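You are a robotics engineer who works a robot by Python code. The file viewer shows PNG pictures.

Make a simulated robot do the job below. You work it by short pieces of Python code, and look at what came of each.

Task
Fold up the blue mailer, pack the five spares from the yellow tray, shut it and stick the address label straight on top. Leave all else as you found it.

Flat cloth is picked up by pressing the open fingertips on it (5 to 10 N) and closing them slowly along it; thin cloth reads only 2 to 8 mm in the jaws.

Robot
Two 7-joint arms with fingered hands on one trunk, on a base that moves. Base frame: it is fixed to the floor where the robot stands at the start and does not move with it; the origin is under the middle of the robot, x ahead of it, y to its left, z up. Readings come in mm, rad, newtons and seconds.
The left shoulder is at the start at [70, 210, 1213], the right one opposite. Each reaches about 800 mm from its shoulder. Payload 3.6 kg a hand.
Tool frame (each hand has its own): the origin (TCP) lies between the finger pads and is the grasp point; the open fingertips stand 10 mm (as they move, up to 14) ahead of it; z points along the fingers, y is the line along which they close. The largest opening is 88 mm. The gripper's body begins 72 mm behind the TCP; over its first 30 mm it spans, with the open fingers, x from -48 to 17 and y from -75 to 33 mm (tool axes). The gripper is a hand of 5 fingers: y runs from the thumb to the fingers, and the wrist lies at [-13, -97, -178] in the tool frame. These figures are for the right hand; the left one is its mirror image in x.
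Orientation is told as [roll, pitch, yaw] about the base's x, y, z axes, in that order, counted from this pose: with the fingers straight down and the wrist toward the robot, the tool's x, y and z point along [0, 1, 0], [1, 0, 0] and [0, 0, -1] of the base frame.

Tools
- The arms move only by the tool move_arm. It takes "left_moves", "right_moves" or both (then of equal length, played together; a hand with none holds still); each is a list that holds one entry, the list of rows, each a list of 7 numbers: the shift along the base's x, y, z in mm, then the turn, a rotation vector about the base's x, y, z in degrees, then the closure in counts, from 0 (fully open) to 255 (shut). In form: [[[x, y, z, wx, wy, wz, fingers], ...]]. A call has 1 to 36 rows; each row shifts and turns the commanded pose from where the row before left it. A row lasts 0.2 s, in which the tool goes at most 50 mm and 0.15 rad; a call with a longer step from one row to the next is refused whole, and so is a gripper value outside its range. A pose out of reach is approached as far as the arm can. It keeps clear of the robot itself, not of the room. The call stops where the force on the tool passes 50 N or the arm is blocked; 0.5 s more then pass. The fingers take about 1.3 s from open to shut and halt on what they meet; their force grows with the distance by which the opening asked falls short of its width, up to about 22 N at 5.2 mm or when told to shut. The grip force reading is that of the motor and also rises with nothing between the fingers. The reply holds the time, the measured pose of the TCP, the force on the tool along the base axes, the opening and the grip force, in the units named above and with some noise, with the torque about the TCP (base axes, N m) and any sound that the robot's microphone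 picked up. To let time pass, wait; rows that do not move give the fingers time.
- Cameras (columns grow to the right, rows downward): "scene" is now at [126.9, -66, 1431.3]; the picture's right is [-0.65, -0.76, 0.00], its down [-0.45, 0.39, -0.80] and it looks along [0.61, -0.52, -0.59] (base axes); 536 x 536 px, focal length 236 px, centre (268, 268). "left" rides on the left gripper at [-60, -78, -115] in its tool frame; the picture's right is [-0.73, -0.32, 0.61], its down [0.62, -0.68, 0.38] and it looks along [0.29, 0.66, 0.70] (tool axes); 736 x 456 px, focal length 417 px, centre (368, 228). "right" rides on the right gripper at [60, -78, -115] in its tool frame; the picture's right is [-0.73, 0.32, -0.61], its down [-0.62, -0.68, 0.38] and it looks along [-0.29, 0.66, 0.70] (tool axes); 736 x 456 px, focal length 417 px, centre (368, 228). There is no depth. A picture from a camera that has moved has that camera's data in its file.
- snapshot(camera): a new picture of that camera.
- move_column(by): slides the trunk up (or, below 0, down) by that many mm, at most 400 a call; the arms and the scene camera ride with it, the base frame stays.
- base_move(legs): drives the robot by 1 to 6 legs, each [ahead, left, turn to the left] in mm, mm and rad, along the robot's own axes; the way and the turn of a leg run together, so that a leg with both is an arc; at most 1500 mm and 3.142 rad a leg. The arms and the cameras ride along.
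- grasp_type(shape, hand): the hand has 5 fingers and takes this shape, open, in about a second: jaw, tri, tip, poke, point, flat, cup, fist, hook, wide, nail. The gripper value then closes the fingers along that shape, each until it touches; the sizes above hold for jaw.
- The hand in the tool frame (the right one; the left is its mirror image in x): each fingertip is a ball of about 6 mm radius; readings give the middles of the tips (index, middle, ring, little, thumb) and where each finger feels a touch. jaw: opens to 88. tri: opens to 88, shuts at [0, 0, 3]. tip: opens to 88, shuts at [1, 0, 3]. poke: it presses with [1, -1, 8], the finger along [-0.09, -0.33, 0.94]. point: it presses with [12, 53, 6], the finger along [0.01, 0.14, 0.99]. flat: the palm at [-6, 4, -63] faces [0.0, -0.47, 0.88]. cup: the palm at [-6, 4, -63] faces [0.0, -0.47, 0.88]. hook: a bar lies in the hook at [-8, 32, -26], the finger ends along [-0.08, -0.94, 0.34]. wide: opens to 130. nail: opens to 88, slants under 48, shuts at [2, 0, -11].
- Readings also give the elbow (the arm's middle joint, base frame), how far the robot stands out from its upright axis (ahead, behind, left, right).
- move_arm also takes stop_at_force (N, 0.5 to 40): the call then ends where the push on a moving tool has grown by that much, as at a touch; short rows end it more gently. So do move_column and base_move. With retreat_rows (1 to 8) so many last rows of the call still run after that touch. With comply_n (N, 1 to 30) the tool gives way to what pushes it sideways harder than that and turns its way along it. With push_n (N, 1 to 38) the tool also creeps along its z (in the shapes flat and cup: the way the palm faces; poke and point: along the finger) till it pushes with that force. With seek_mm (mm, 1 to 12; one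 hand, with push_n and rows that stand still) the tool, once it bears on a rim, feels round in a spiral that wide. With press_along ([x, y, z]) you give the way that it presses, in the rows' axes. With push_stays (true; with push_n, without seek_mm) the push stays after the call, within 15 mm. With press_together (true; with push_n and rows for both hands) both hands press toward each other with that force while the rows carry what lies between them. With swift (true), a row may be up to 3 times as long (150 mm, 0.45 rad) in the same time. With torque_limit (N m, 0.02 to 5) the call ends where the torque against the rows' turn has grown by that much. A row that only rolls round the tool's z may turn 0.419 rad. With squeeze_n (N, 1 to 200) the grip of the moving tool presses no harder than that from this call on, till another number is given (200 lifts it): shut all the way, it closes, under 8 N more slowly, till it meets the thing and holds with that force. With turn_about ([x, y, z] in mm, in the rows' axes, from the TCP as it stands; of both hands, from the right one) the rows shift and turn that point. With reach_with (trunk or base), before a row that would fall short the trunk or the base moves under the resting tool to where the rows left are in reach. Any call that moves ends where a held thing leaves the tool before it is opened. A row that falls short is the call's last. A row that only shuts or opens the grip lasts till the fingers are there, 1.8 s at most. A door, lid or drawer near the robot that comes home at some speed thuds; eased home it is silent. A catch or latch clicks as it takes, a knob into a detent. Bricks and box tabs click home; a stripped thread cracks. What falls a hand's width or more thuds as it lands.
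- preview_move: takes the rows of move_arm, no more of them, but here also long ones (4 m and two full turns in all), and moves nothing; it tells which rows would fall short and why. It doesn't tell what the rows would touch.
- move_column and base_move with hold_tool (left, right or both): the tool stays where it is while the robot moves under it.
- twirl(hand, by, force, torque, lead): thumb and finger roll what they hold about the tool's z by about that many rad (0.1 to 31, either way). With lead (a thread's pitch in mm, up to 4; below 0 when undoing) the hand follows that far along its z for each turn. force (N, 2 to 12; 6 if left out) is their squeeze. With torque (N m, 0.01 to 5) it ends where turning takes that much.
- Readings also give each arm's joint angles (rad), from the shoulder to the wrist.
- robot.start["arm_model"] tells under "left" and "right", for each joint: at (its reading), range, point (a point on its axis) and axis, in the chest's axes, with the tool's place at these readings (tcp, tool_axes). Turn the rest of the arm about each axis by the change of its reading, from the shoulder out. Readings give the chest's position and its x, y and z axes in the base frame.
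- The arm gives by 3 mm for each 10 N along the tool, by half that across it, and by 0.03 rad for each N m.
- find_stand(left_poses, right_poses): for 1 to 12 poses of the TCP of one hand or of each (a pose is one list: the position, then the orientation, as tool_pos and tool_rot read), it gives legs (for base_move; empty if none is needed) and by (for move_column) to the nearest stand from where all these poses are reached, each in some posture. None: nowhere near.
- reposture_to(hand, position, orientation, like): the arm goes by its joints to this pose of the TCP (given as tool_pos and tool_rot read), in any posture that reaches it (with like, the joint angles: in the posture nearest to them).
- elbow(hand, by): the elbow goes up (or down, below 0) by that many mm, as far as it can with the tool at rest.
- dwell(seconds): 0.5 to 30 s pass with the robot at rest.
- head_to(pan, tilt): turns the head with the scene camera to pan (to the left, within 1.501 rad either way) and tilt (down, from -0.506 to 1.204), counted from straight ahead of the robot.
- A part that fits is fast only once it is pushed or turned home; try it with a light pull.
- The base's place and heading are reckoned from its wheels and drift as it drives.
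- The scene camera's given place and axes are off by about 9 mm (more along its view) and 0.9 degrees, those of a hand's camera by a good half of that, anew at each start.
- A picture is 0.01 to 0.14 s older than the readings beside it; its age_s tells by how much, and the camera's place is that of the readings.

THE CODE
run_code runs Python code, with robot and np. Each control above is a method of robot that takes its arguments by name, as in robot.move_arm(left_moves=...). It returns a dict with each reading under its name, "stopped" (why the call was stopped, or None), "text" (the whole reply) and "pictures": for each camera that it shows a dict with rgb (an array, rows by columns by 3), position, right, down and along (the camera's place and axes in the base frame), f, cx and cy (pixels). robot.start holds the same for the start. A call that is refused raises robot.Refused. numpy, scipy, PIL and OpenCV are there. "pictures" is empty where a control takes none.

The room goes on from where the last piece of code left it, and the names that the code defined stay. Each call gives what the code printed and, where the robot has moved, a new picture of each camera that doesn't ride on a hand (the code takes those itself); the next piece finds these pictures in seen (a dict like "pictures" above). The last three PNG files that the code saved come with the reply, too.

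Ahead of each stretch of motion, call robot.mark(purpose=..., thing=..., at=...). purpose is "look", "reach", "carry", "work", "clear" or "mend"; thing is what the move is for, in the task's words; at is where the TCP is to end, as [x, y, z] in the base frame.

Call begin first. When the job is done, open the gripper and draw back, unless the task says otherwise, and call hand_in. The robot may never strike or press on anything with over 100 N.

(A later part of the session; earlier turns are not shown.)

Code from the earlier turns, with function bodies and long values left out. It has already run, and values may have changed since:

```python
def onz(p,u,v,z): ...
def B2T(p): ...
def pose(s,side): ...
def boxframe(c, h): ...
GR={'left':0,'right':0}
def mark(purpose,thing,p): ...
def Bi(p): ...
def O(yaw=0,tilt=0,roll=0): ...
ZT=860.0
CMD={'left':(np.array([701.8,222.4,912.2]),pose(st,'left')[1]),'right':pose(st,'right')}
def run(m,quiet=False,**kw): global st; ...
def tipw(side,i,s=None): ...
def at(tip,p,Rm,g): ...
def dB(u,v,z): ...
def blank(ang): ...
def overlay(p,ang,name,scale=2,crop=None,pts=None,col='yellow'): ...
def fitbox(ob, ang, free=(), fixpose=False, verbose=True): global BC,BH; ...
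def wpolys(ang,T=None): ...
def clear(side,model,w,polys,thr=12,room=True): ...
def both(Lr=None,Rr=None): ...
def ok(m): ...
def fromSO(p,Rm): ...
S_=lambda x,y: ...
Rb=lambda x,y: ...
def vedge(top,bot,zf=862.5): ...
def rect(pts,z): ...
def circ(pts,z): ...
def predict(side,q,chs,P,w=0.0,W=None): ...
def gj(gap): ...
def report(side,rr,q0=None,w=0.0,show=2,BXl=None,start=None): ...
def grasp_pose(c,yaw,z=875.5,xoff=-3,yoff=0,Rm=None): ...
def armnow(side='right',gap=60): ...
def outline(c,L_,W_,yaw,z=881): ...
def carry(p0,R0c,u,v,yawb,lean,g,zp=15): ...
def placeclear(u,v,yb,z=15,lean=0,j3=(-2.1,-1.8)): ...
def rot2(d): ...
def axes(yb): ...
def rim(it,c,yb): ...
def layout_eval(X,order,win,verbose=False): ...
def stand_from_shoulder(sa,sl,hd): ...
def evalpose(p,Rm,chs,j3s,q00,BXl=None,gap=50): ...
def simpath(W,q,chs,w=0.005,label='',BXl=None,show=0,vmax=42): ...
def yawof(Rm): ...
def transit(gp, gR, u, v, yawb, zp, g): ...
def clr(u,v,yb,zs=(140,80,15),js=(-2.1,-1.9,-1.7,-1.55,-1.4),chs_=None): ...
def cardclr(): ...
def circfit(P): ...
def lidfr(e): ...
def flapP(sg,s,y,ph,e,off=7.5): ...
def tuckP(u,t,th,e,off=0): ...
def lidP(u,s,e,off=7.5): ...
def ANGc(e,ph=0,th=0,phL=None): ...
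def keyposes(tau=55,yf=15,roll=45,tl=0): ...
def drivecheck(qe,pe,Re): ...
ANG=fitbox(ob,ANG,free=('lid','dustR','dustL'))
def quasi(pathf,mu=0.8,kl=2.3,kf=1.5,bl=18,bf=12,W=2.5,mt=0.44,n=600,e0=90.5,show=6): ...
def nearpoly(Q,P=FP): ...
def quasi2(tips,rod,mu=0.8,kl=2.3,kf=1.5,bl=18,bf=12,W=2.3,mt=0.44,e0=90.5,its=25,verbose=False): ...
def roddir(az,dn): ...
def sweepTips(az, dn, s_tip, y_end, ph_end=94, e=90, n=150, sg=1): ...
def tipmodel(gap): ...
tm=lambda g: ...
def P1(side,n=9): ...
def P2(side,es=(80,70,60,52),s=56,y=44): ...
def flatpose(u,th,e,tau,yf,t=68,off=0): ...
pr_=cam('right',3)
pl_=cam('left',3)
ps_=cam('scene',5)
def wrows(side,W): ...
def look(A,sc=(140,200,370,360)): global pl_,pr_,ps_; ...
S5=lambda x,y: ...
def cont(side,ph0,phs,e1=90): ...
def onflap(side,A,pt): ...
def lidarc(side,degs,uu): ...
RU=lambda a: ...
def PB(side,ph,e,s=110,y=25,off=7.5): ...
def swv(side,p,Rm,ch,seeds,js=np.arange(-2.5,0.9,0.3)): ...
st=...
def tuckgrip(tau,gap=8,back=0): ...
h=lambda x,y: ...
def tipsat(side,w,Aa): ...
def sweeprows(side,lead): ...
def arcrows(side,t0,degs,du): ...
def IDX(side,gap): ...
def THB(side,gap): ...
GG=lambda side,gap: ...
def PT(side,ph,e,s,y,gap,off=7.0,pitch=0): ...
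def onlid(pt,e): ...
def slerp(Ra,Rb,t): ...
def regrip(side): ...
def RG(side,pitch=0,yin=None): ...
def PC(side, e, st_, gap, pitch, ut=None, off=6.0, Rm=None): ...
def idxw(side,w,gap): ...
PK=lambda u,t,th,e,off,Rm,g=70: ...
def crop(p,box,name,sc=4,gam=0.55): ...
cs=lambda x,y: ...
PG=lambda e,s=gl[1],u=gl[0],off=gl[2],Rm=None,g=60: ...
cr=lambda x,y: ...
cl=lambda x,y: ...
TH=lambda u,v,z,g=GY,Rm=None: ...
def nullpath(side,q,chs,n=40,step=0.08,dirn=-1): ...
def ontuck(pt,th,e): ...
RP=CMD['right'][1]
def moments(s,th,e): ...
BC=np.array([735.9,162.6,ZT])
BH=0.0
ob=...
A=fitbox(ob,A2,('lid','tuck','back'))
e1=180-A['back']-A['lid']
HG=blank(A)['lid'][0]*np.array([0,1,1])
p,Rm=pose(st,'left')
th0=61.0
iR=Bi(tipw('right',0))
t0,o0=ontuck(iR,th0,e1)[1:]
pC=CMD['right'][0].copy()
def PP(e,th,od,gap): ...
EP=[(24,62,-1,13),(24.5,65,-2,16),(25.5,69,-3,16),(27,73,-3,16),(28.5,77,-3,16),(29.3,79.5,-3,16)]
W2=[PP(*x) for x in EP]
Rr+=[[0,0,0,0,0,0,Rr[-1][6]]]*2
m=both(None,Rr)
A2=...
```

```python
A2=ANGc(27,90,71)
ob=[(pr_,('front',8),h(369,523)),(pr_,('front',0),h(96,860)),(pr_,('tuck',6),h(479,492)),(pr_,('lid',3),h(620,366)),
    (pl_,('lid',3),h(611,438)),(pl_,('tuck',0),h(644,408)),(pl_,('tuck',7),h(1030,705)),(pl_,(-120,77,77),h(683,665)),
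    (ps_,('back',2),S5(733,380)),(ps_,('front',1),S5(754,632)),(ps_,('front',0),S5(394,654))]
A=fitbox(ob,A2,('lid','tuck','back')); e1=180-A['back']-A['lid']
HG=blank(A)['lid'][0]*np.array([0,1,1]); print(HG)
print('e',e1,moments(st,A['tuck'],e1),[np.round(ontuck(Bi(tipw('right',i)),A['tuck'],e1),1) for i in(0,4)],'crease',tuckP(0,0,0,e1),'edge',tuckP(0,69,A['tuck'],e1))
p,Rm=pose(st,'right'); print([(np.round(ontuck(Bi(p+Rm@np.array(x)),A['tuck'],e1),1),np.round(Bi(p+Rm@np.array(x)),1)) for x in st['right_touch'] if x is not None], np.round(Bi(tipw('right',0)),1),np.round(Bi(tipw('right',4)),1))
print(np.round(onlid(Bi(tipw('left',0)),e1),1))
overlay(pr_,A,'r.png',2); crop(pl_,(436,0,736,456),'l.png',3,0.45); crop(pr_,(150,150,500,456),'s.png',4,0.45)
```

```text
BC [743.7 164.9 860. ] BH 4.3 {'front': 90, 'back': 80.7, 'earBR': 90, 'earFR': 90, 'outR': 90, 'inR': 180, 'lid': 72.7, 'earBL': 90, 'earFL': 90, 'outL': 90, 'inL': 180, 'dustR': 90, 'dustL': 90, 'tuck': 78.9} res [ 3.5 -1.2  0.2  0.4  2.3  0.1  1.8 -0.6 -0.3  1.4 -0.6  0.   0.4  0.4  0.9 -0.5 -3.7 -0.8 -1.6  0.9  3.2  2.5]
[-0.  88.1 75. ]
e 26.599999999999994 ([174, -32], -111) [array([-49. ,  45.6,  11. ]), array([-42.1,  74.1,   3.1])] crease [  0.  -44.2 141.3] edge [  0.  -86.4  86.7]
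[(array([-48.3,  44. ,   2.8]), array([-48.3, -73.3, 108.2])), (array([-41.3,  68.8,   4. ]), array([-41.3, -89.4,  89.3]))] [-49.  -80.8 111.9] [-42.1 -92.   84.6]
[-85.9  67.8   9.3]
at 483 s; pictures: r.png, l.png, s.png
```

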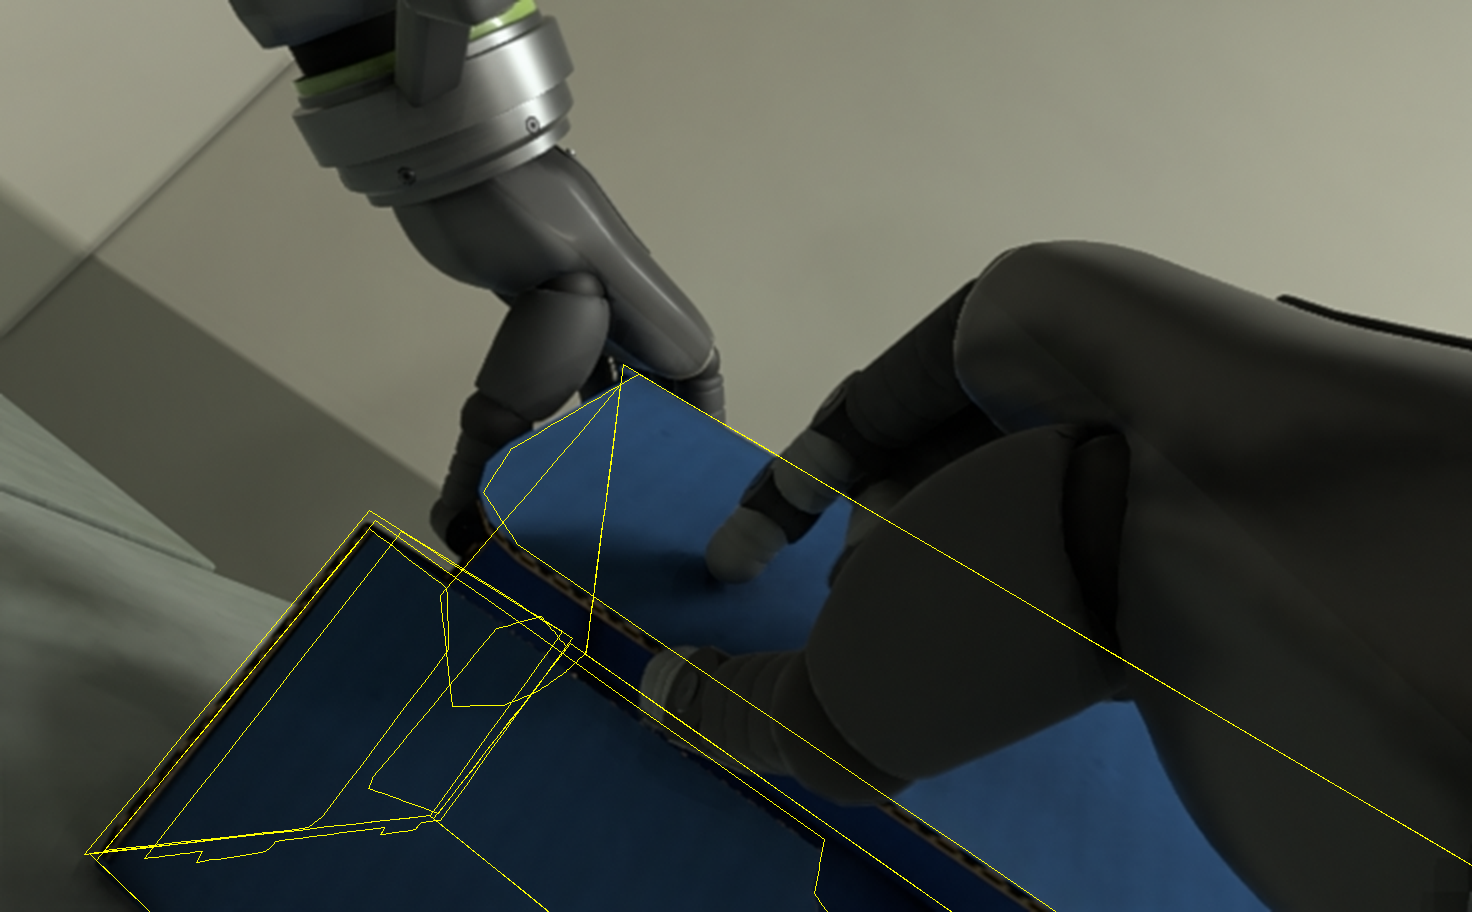

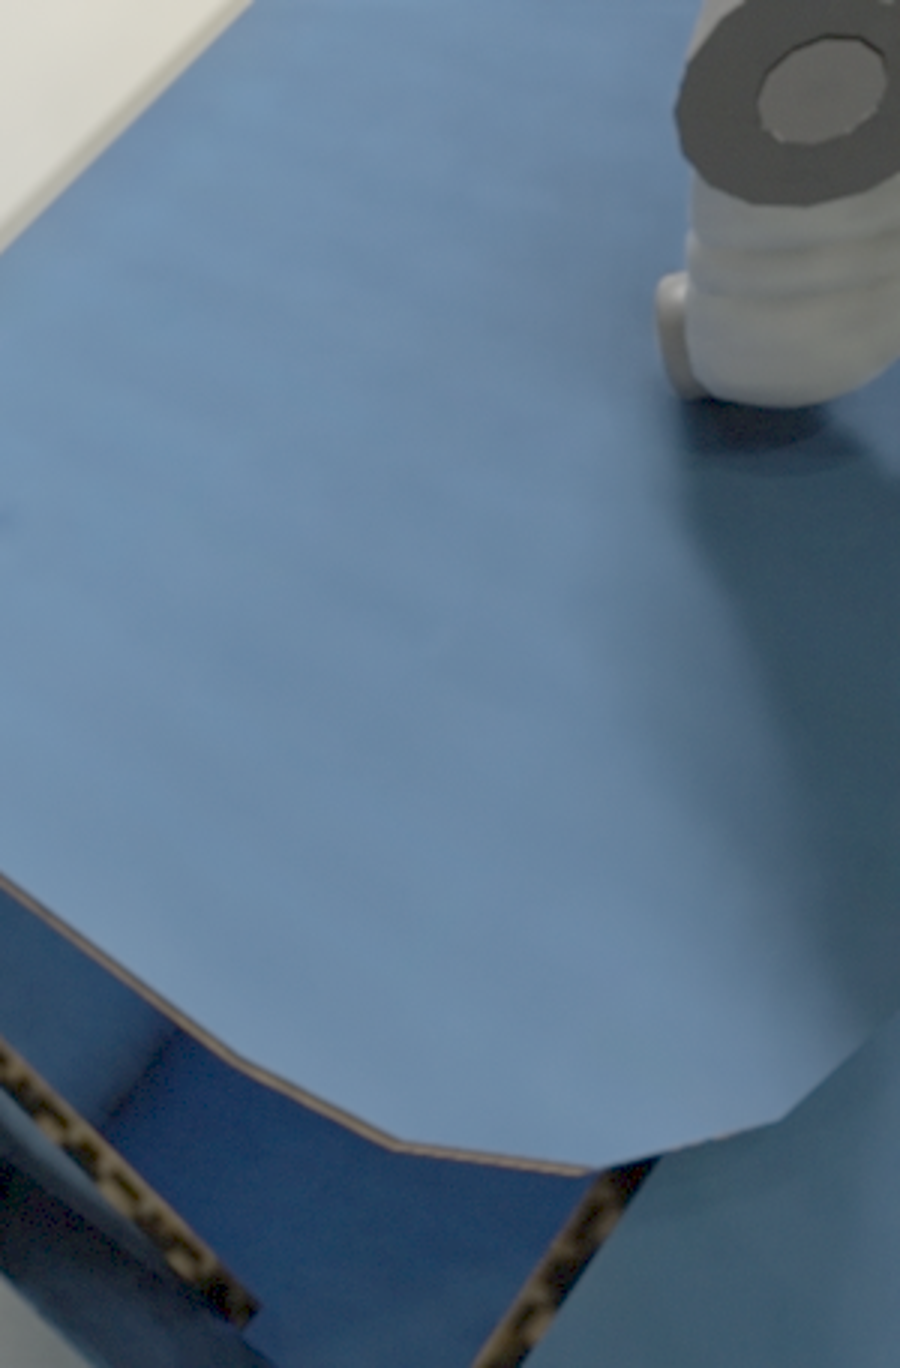

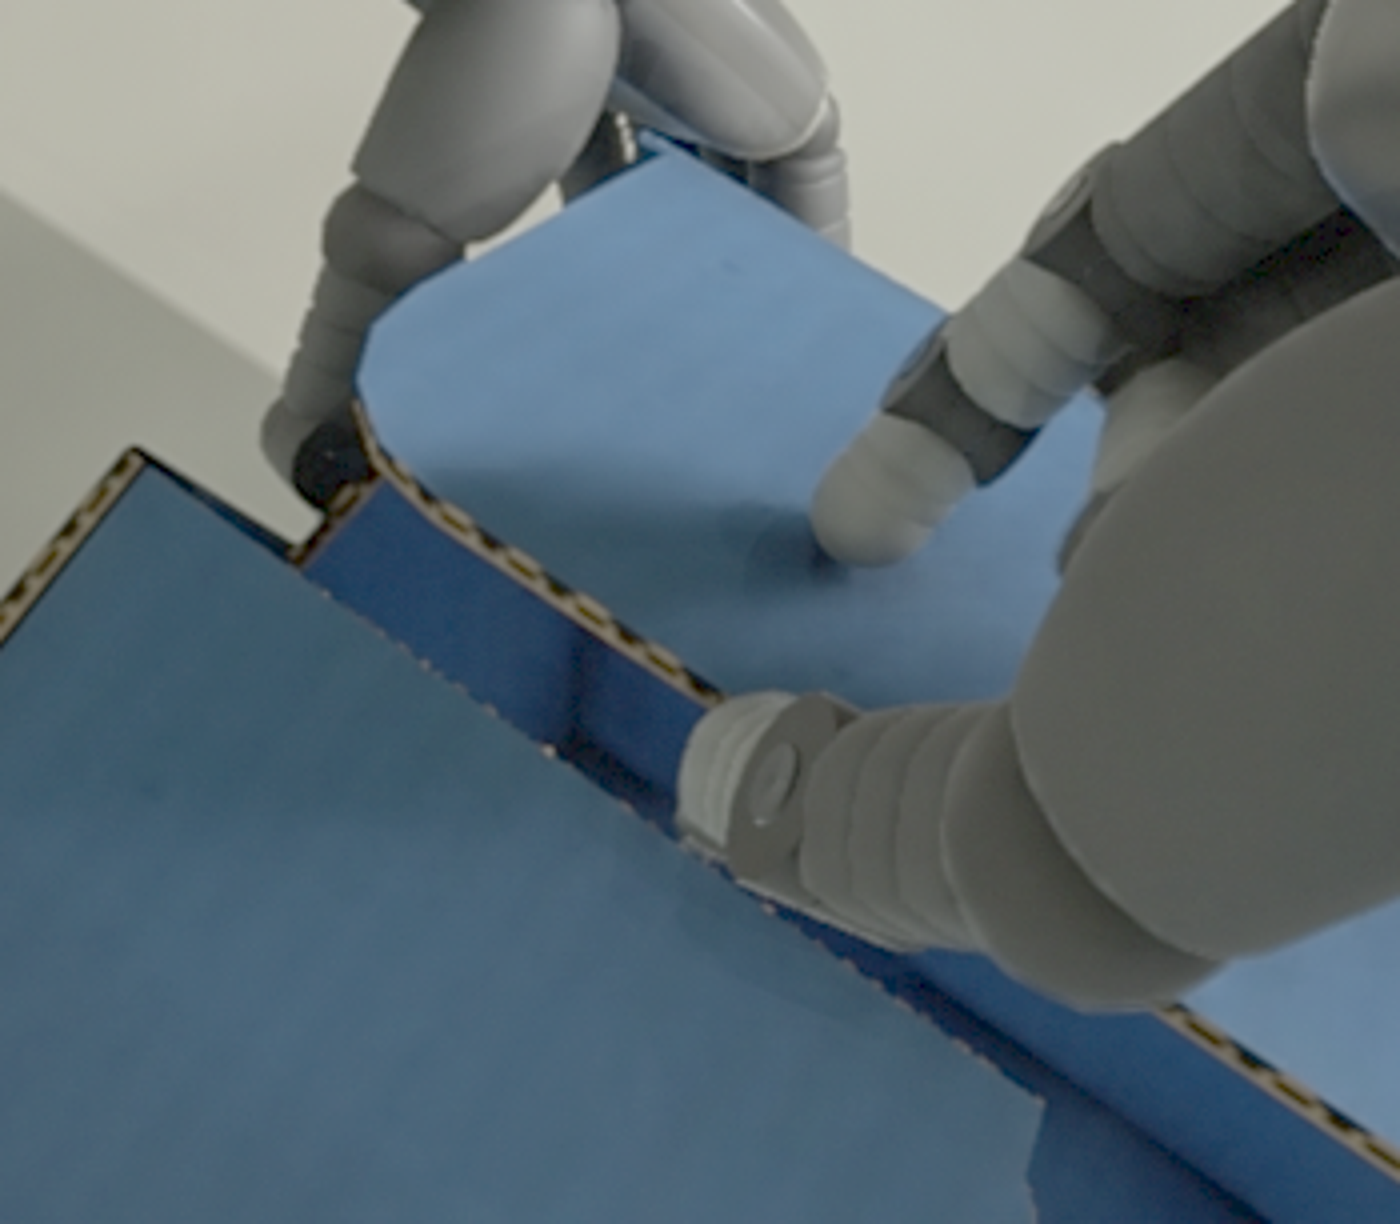

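```python
ANG.update(A); th0=76.5
iR=Bi(tipw('right',0)); t0,o0=ontuck(iR,th0,e1)[1:]; print(t0,o0)
RQ=O(33,50); iC=CMD['right'][0]+RP@IDX('right',16.6); print(Bi(iC)-iR)
def PI(e,th,gap,k,od=0,dt=0):
    al=(th-e)-(th0-e1); t=t0-3*np.radians(al)+dt
    return at(IDX('right',gap),iC+dB(*(tuckP(iR[0],t,th,e,o0)-iR+np.array([0,od,0]))),slerp(RP,RQ,k),gj(gap))
EP=[(28.2,80.5,16.6,0),(29.7,84,16.6,0),(29.9,85.5,28,0.15),(29.9,87.5,40,0.45),(29.9,91,50,0.75),(29.7,95,50,1),(29.2,99,50,1),(28.3,101,50,1)]
W2=[PI(*x) for x in EP]
W2[0]=(W2[0][0],W2[0][1],GR['right']); W2[1]=(W2[1][0],W2[1][1],GR['right'])
for w,(e,th,g,k) in zip(W2,EP): print(np.round(Bi(idxw('right',w,g)),1),np.round(Bi(w[0]+w[1]@THB('right',g)),1),np.round(tuckP(0,69,th,e),1),clear('right',tm(w[2]),w,wpolys(ANGc(e,90,th)),7)[:6])
Rr=wrows('right',W2); Rr+=[[0,0,0,0,0,0,Rr[-1][6]]]*2
m=both(None,Rr); report('right',Rr,show=4)
if ok(m):
    mark('work','tuck flap of the blue mailer',W2[-1][0])
    run(m,squeeze_n=4)
    for sd in('right','left'): print(sd,np.round(Bi(tipw(sd,0)),1),np.round(Bi(tipw(sd,4)),1),np.round(B2T(st.get(sd+'_mean force',st[sd+'_contact_force'])),1))
    A2=ANGc(28.3,90,101); print(moments(st,101,28.3),st['right_fingertips'])
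    look(A2,(140,215,370,375))
```

```text
46.037977362918106 9.065601754227524
[-1.7  2.7 -1.4]
[-50.7 -74.9 112.7] [-44.3 -85.7  87.5] [  0.  -84.5  90.4] [(-3, 'th', 'tuck'), (1, 'tip1', 'tuck')]
[-50.7 -71.8 115. ] [-44.3 -82.6  89.8] [  0.  -80.7  92.3] [(-3, 'th', 'tuck'), (1, 'tip1', 'tuck')]
[-50.7 -70.8 114.8] [-40.9 -87.   80. ] [  0.  -79.2  91.9] [(1, 'tip1', 'tuck'), (6, 'th', 'front')]
[-50.7 -69.6 113.7] [-36.1 -93.2  70.2] [  0.  -77.2  90.5] [(0, 'tip1', 'tuck')]
[-50.7 -67.4 112. ] [-31.2 -98.4  62.4] [  0.  -73.5  88.4] [(0, 'tip1', 'tuck')]
[-50.7 -64.9 109.6] [-29.7 -98.2  62.2] [  0.  -69.3  85.7] [(0, 'tip1', 'tuck')]
[-50.7 -62.4 106.7] [-29.7 -95.7  59.3] [  0.  -64.9  82.5] [(0, 'tip1', 'tuck')]
[-50.7 -61.5 103.6] [-29.7 -94.8  56.3] [  0.  -62.7  79.3] [(0, 'tip1', 'tuck')]
3 [658. 201. 954.] [ 0.1 -0.  -0.6  1.1 -0.2  0.4  0.2] e0 m0.39 elb [ 279.  -65. 1099.] card 312(11) lid-arm 74 hand 1(3) wall 497
7 [662. 198. 943.] [ 0.1  0.  -0.6  1.2 -0.2  0.3  0.3] e0 m0.43 elb [ 284.  -74. 1100.] card 311(11) lid-arm 70 hand -3(4) wall 488
9 [662. 198. 943.] [ 0.1  0.  -0.6  1.2 -0.2  0.3  0.3] e0 m0.43 elb [ 284.  -74. 1100.] card 311(11) lid-arm 70 hand -3(4) wall 488
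min card, box-arm, box-hand, wall [310.  70.  -4. 489.]
10 rows: every row is in reach
  cmd-meas right [ 1.   0.9 -2.2]
t 488.0 stopped: None
  left [748.1 268.2 960.2] yaw -26.7 tilt 35.1 roll 0.1 F [ 4.3  1.4 14.5] gap 49.7 gf 0.1 q [0.56, 0.64, -1.13, 1.31, -1.21, -0.19, 2.13]
  right [660.6 197.4 944.7] yaw 37.0 tilt 50.2 roll 0.2 F [-3.6 -1.9  2.4] gap 51.9 gf 0.0 q [0.14, 0.05, -0.65, 1.18, -0.06, 0.26, 0.18]
  > left_mean force: [4.61, -0.57, 12.16]
  > left_still pressing with: 13
  > left_touch: [[-6.5, 26.1, 4.6], -, -, -, [-0.7, -26.4, 8.2]]
  > right_mean force: [-3.5, 1.27, 1.9]
  > right_touch: [[-4.7, 34.5, 9.1], -, -, -, -]
  > right joints allow a turn about the tool's z of: [0.349, -4.887]
  > stops so far: 1, the hardest at 52 N
right [-50.6 -60.3 107.2] [-28.7 -96.9  58.6] [-3.7 -0.2  1.9]
left [-84.6  31.9 114.7] [-114.4   -4.8   84.8] [ 4.5  1.3 12.2]
([163, 149], -135) [[-0.8, 32.3, 3.6], [-6.2, -3.7, -39.0], [-21.5, -6.1, -46.1], [-29.9, -7.0, -52.1], [0.5, -32.3, 2.0]]
at 488 s; pictures: scene, r.png, l.png, s.png
```

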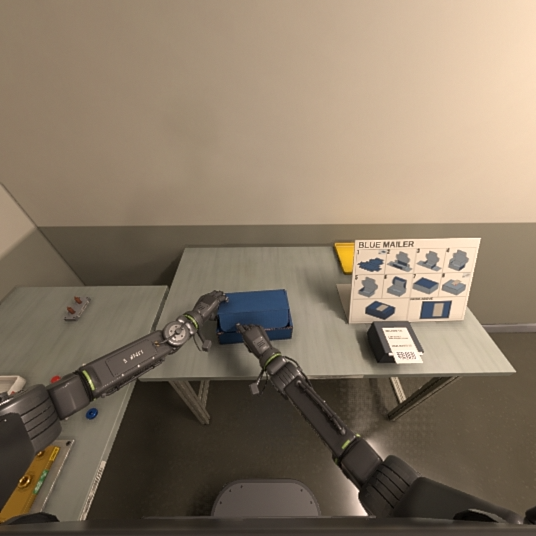

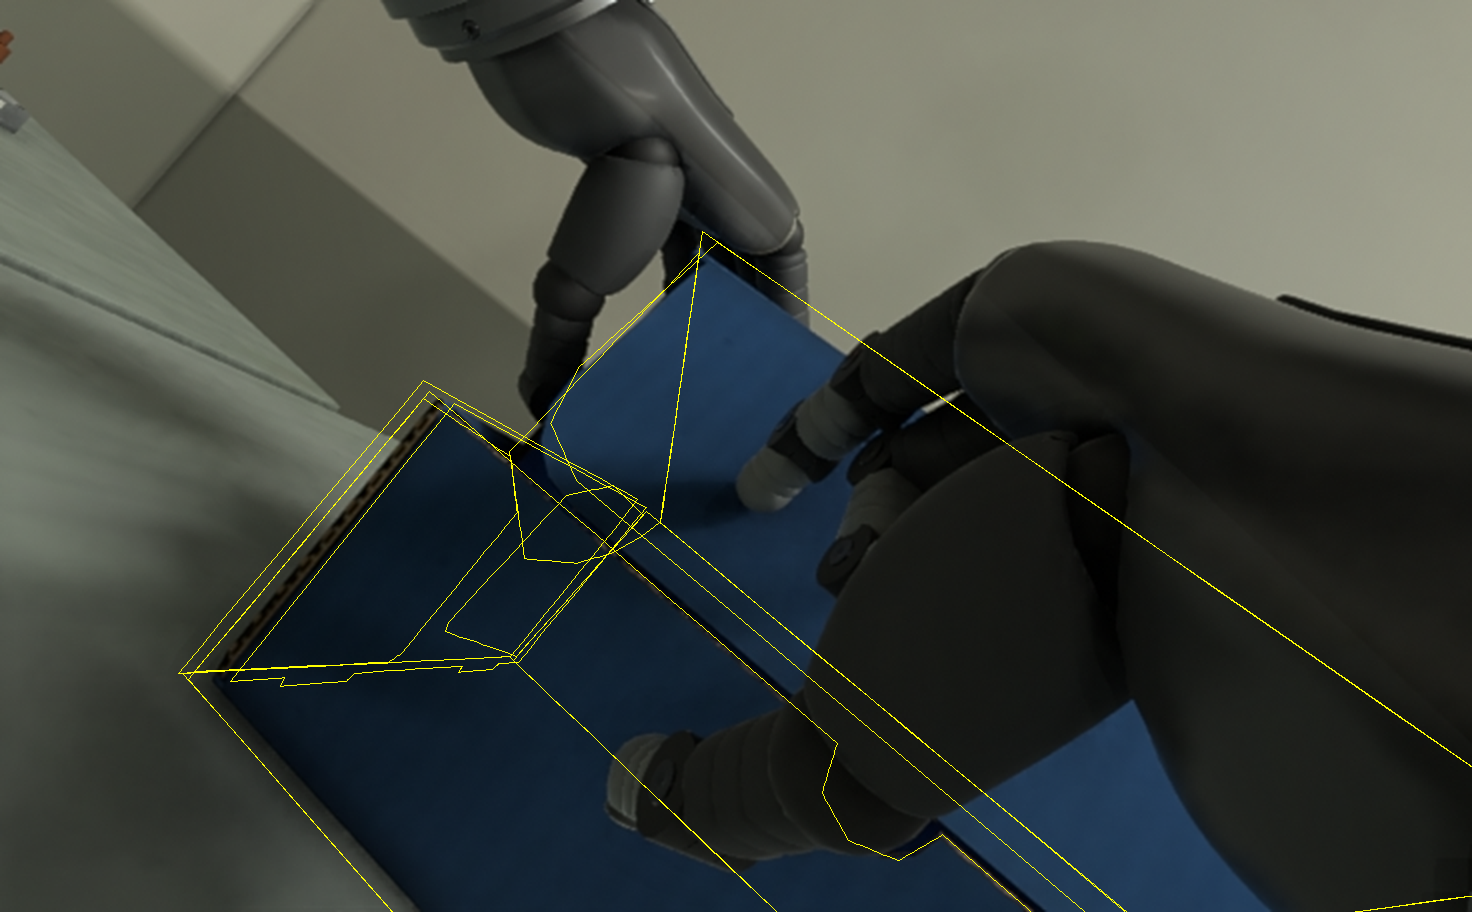

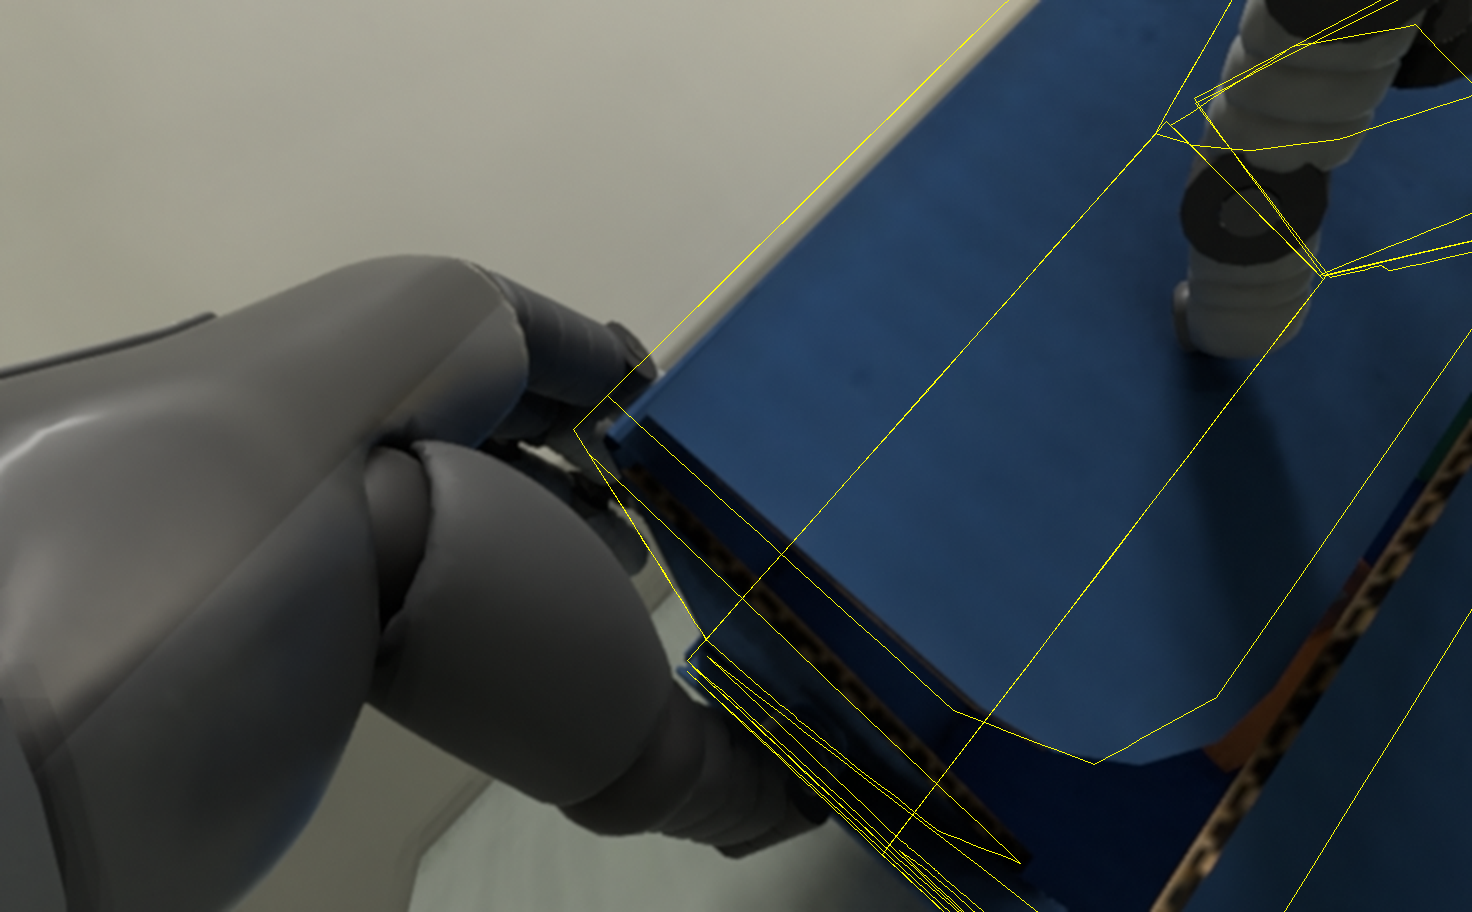

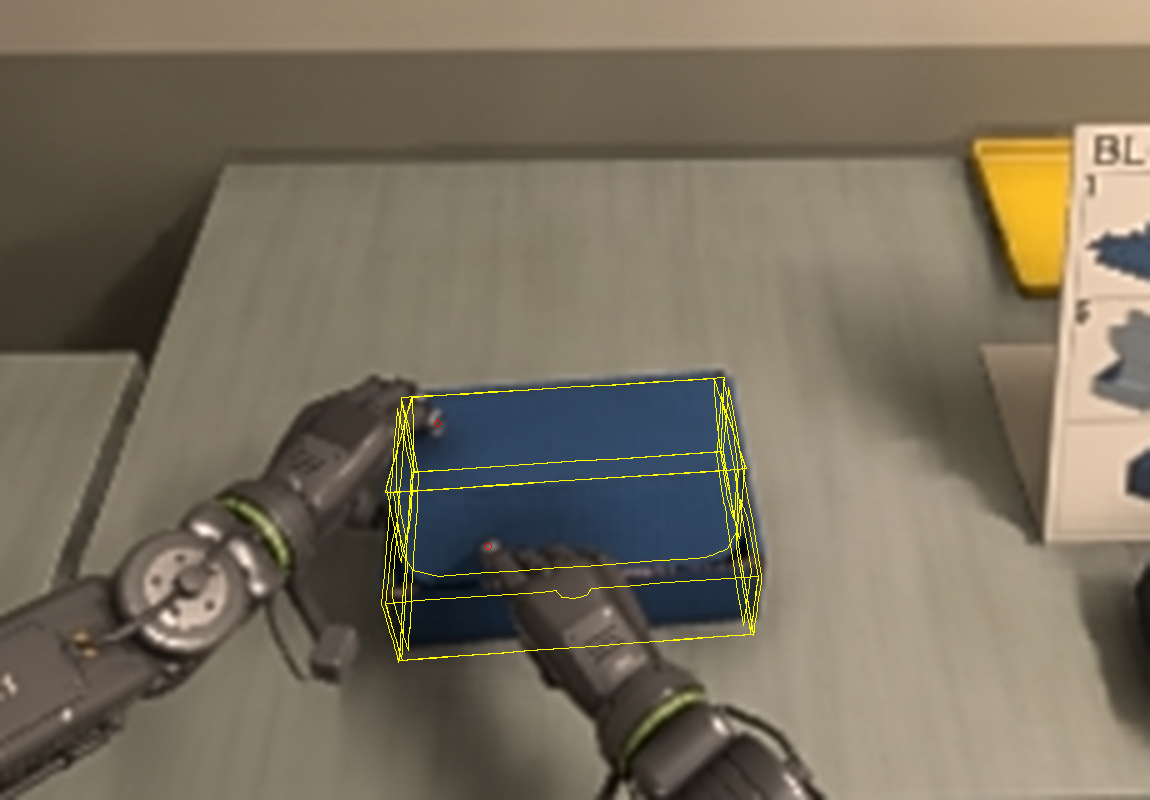

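```python
A2=ANGc(27,90,95)
ob=[(pr_,('front',8),h(439,401)),(pr_,('front',0),h(213,679)),(pr_,('lid',3),h(697,252)),(pr_,('front',5),h(899,858)),
    (pl_,('lid',3),h(611,440)),(pl_,('tuck',0),h(650,416)),(pl_,('tuck',7),h(968,706)),(pl_,(-120,77,77),h(679,671)),
    (ps_,('back',2),S5(729,371)),(ps_,('front',1),S5(752,619)),(ps_,('front',0),S5(397,646))]
ob=[o for o in ob if o[1]!=('front',5)]
A=fitbox(ob,A2,('lid','tuck','back')); e1=180-A['back']-A['lid']
HG=blank(A)['lid'][0]*np.array([0,1,1]); print(HG)
print('e',e1,moments(st,A['tuck'],e1),[np.round(ontuck(Bi(tipw('right',i)),A['tuck'],e1),1) for i in(0,4)],'crease',tuckP(0,0,0,e1),'edge',tuckP(0,69,A['tuck'],e1))
for sd in('right','left'):
    p,Rm=pose(st,sd); print([(np.round(ontuck(Bi(p+Rm@np.array(x)),A['tuck'],e1),1),np.round(Bi(p+Rm@np.array(x)),1)) for x in st[sd+'_touch'] if x is not None], np.round(Bi(tipw(sd,0)),1),np.round(Bi(tipw(sd,4)),1))
print(np.round(onlid(Bi(tipw('left',0)),e1),1))
overlay(pl_,A,'r.png',2); crop(pl_,(436,150,736,456),'l.png',4,0.45); crop(pr_,(180,110,560,456),'s.png',3,0.45)
```

```text
BC [750.2 164.2 860. ] BH 5.2 {'front': 90, 'back': 81.4, 'earBR': 90, 'earFR': 90, 'outR': 90, 'inR': 180, 'lid': 72.2, 'earBL': 90, 'earFL': 90, 'outL': 90, 'inL': 180, 'dustR': 90, 'dustL': 90, 'tuck': 104.2} res [ 4.8  1.4 -0.2  3.7  1.1 -0.4  0.8  2.6 -2.8 -1.6 -0.3  3.4  0.5 -0.2 -2.7 -0.4 -0.1  1.5  3.7  3.1]
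[-0.  87.2 75.2]
e 26.39999999999999 ([151, 158], -136) [array([-52.8,  37.3,  12.9]), array([-31.5,  92.6,  38.7])] crease [  0.  -45.4 141. ] edge [  0.  -59.9  73.5]
[(array([-52.5,  37.7,   5.9]), array([-52.5, -59. , 105.4]))] [-52.8 -65.9 107.2] [ -31.5 -102.8   58.6]
[(array([-85.5,  14.2, -74.3]), array([-85.5,  24.3, 111.4])), (array([-112.1,   53.2,  -50.4]), array([-112.1,   -7.3,   78.3]))] [-85.3  26.9 114.7] [-115.7   -9.3   84.8]
[-85.3  71.6   8.7]
at 488 s; pictures: r.png, l.png, s.png
```

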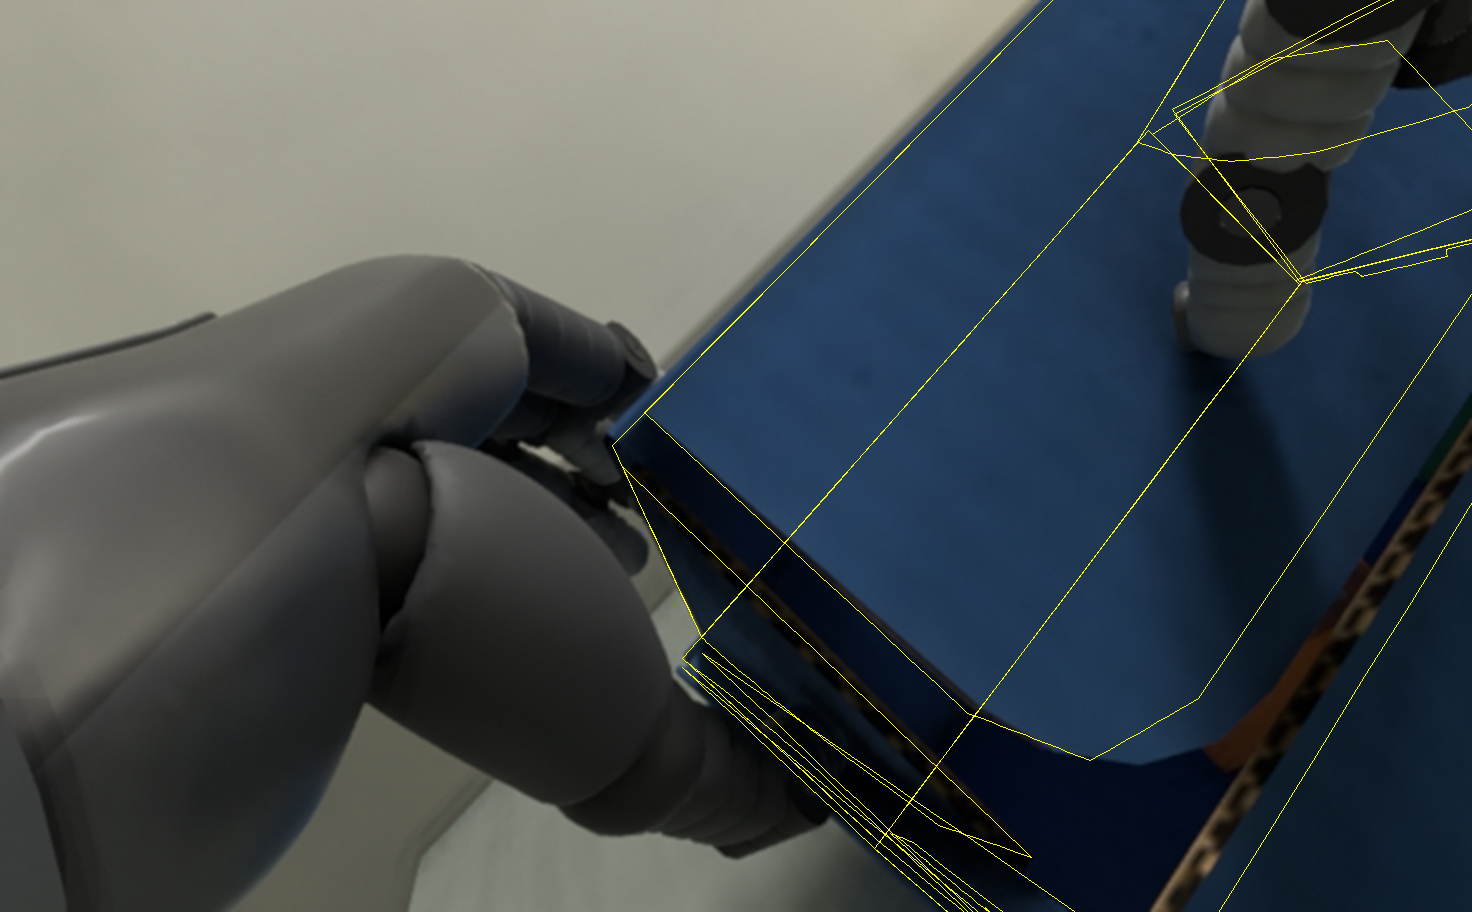

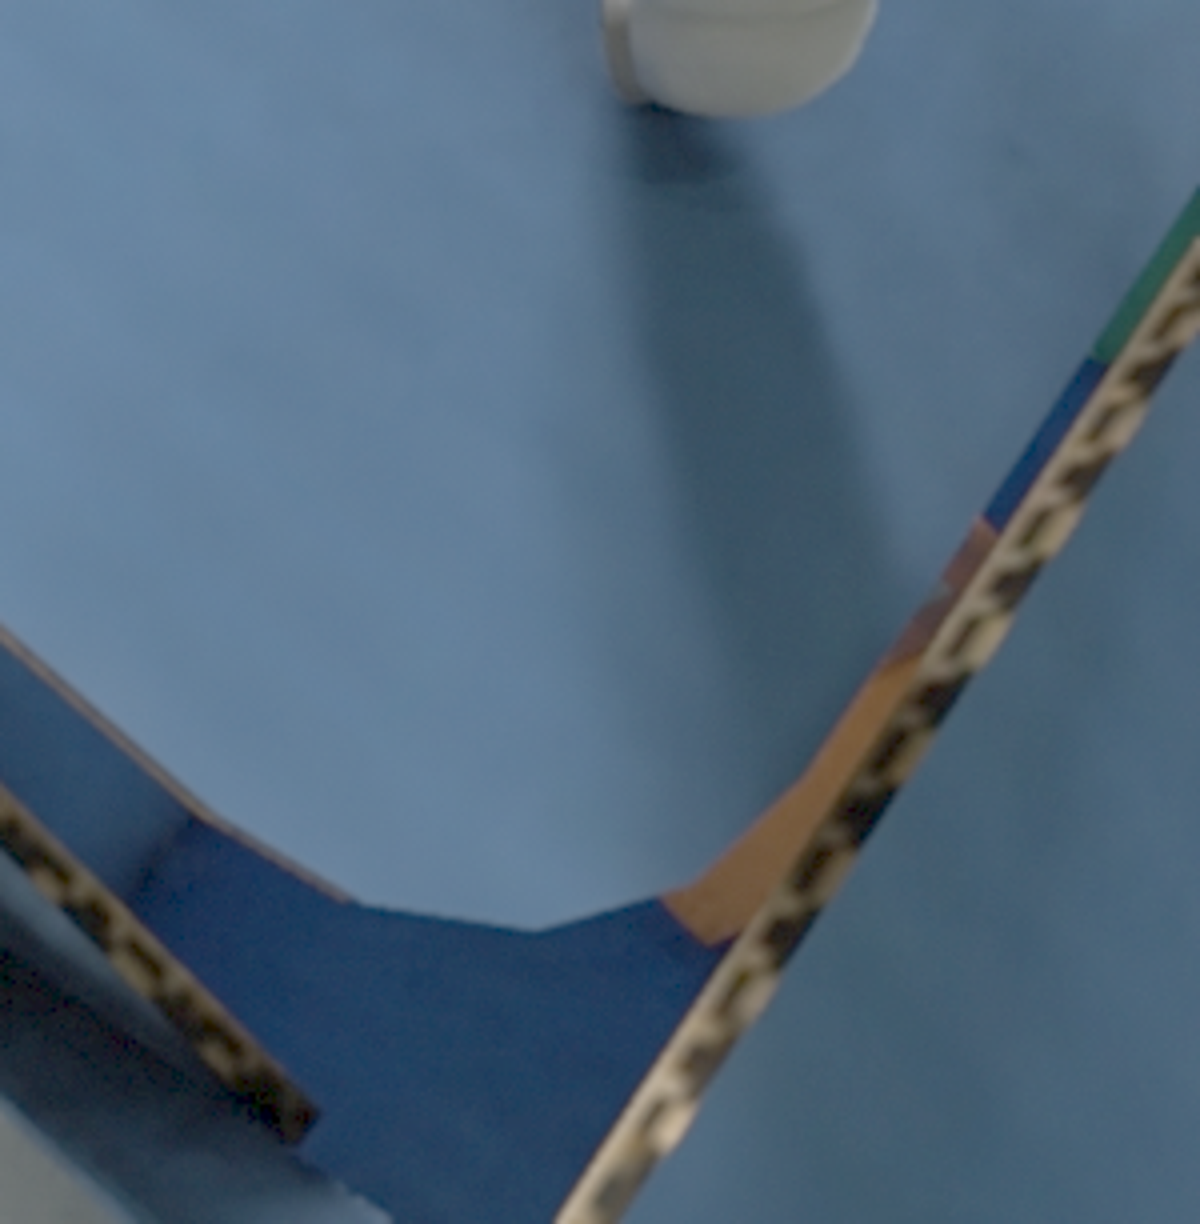

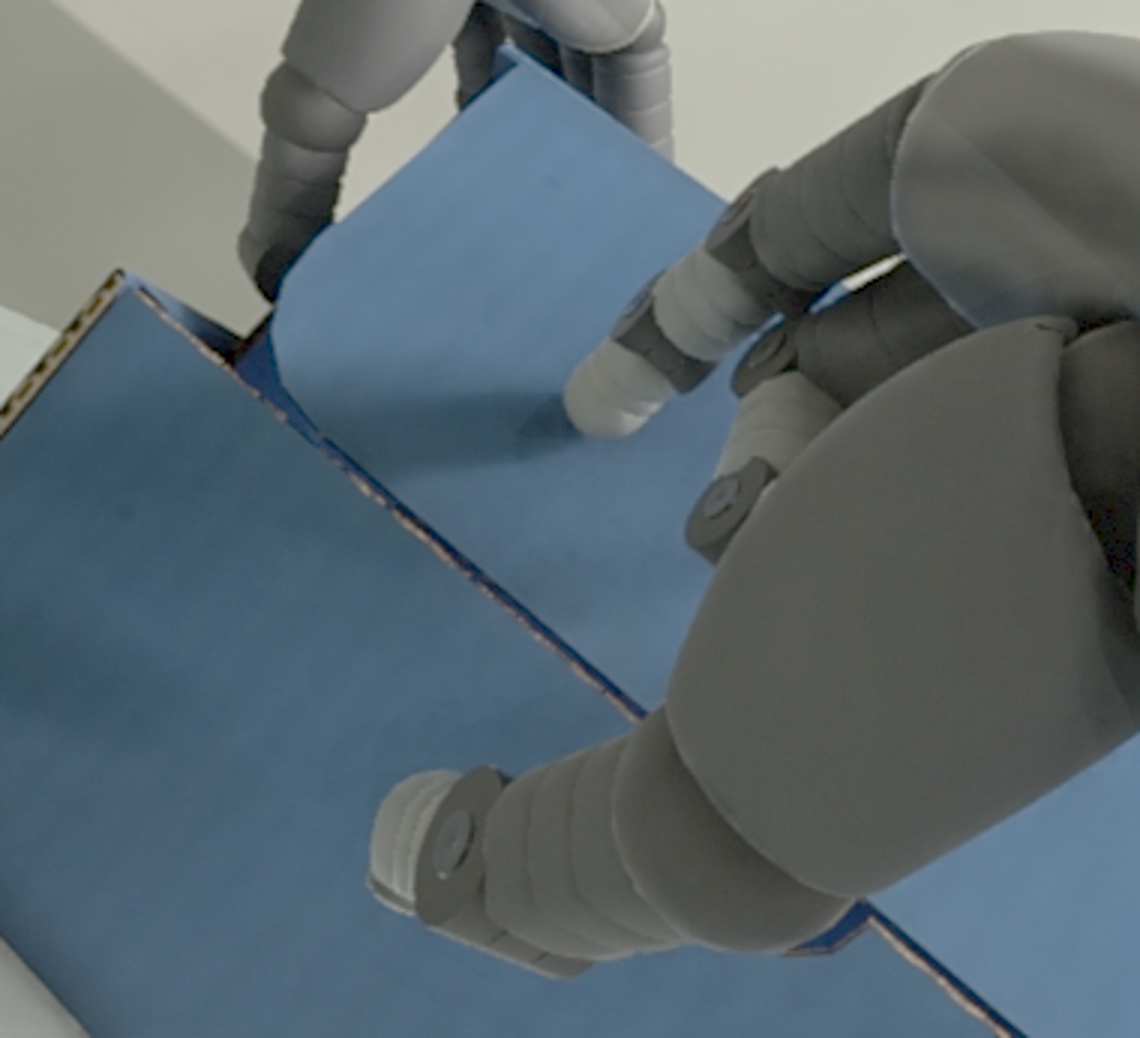

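```python
def rayvz(p,uv):
    c,M=boxframe(BC,BH); a=onz(p,uv[0],uv[1],ZT+20) if False else None
    return None
print(p.keys() if isinstance(p,dict) else '')
def lineplane(p,uvs):
    # a line along the box's u axis seen at these pixels: gives camera (v,z) and ray direction (v,z)
    c0=Bi(p['position']); out=[]
    for x,y in uvs:
        d=Bi(p['position']+p['along']+p['right']*(x-p['cx'])/p['f']+p['down']*(y-p['cy'])/p['f'])-c0
        out.append(np.degrees(np.arctan2(d[2],d[1])))
    return c0[1:],np.array(out)
cl4=lambda x,y:(436+x/4,150+y/4); cr3=lambda x,y:(180+x/3,110+y/3)
try:
    Lt=lineplane(pl_,[cl4(805,778),cl4(1093,358),cl4(1198,188)]); Lw=lineplane(pl_,[cl4(555,1222),cl4(918,660),cl4(1110,366),cl4(1198,236)])
    Rt=lineplane(pr_,[cr3(345,450),cr3(480,567),cr3(645,712)]); Rw=lineplane(pr_,[cr3(340,456),cr3(475,574),cr3(640,717),cr3(945,975)])
    print(Lt,Lw,Rt,Rw,sep='\n')
    def inter(L,aL,R,aR):
        dl=np.array([np.cos(np.radians(aL)),np.sin(np.radians(aL))]); dr=np.array([np.cos(np.radians(aR)),np.sin(np.radians(aR))]); s=np.linalg.solve(np.c_[dl,-dr],R-L); return L+s[0]*dl
    print('tip',inter(Lt[0],Lt[1].mean(),Rt[0],Rt[1].mean()),'wall',inter(Lw[0],Lw[1].mean(),Rw[0],Rw[1].mean()))
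except Exception as e: print('ERR',e)
```

```text
(array([-134.7,  148.7]), array([-47.7, -48. , -47.9]))
(array([-134.7,  148.7]), array([-48.4, -48.5, -48.5, -48.6]))
(array([-233.7,   95.4]), array([-6.7, -6.8, -6.9]))
(array([-233.7,   95.4]), array([-7.1, -7.2, -7.2, -7.1]))
tip [-68.7  75.7] wall [-69.4  74.9]
at 488 s; pictures: none, as the robot has not moved
```

```python
ANG.update(A); th0=98.0
iR=Bi(tipw('right',0)); t0,o0=ontuck(iR,th0,e1)[1:]; print(t0,o0)
pC=CMD['right'][0].copy(); RQ=CMD['right'][1]
def PI(e,th):
    return (pC+dB(*(tuckP(iR[0],t0,th,e,o0)-iR)),RQ,GR['right'])
EP=[(26.4,102),(26.2,105.5),(24.8,106),(22.8,104),(20.8,101.5),(19.3,99)]
W2=[PI(*x) for x in EP]
for w,(e,th) in zip(W2,EP): print(np.round(iR+Bi(w[0])-Bi(pC),1),np.round(tuckP(0,69,th,e),1))
Rr=wrows('right',W2); Rr+=[[0,0,0,0,0,0,Rr[-1][6]]]*2
m=both(None,Rr)
if ok(m):
    mark('work','tuck flap of the blue mailer',W2[-1][0])
    run(m,stop_at_force=7)
    for sd in('right','left'): print(sd,np.round(Bi(tipw(sd,0)),1),np.round(Bi(tipw(sd,4)),1),np.round(B2T(st.get(sd+'_mean force',st[sd+'_contact_force'])),1))
    A2=ANGc(19.3,90,99); print(moments(st,99,19.3))
    look(A2,(140,215,370,375))
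```

```text
38.51070917741036 8.823563744544938
[-52.8 -63.5 105.9] [  0.  -62.5  74.1]
[-52.8 -61.4 104.3] [  0.  -58.4  72.7]
[-52.8 -61.7 100.5] [  0.  -57.7  69. ]
[-52.8 -63.8  95.8] [  0.  -59.8  64.3]
[-52.8 -66.1  91.1] [  0.  -62.3  59.6]
[-52.8 -68.   87.8] [  0.  -64.8  56.2]
8 rows: every row is in reach
  cmd-meas right [ 1.3  0.3 -1.1]
t 490.4 stopped: None
  left [746.8 269.8 960.8] yaw -26.8 tilt 34.7 roll 0.1 F [ 1.9  1.7 13.3] gap 74.4 gf 0.1 q [0.56, 0.65, -1.13, 1.31, -1.2, -0.19, 2.13]
  right [658.2 197.8 924.2] yaw 36.9 tilt 50.2 roll 0.2 F [-2.4 -1.   1. ] gap 50.4 gf 0.0 q [0.15, 0.02, -0.64, 1.08, -0.06, 0.34, 0.17]
  > left_mean force: [3.72, 0.79, 13.98]
  > left_still pressing with: 13
  > left_touch: [-, -, -, -, [-2.1, -28.5, 5.2]]
  > right_mean force: [-2.52, 0.75, 1.45]
  > right_touch: [[-4.0, 32.6, 9.2], -, -, -, -]
  > right joints allow a turn about the tool's z of: [0.349, -4.887]
  > stops so far: 1, the hardest at 52 N
right [-54.  -68.7  85.4] [ -32.1 -105.2   38.1] [-2.6 -0.3  1.4]
left [-86.5  26.4 114.6] [-115.1  -14.2   85.8] [ 3.1  2.2 14. ]
([102, 176], -108)
at 494 s; pictures: scene, r.png, l.png, s.png
```

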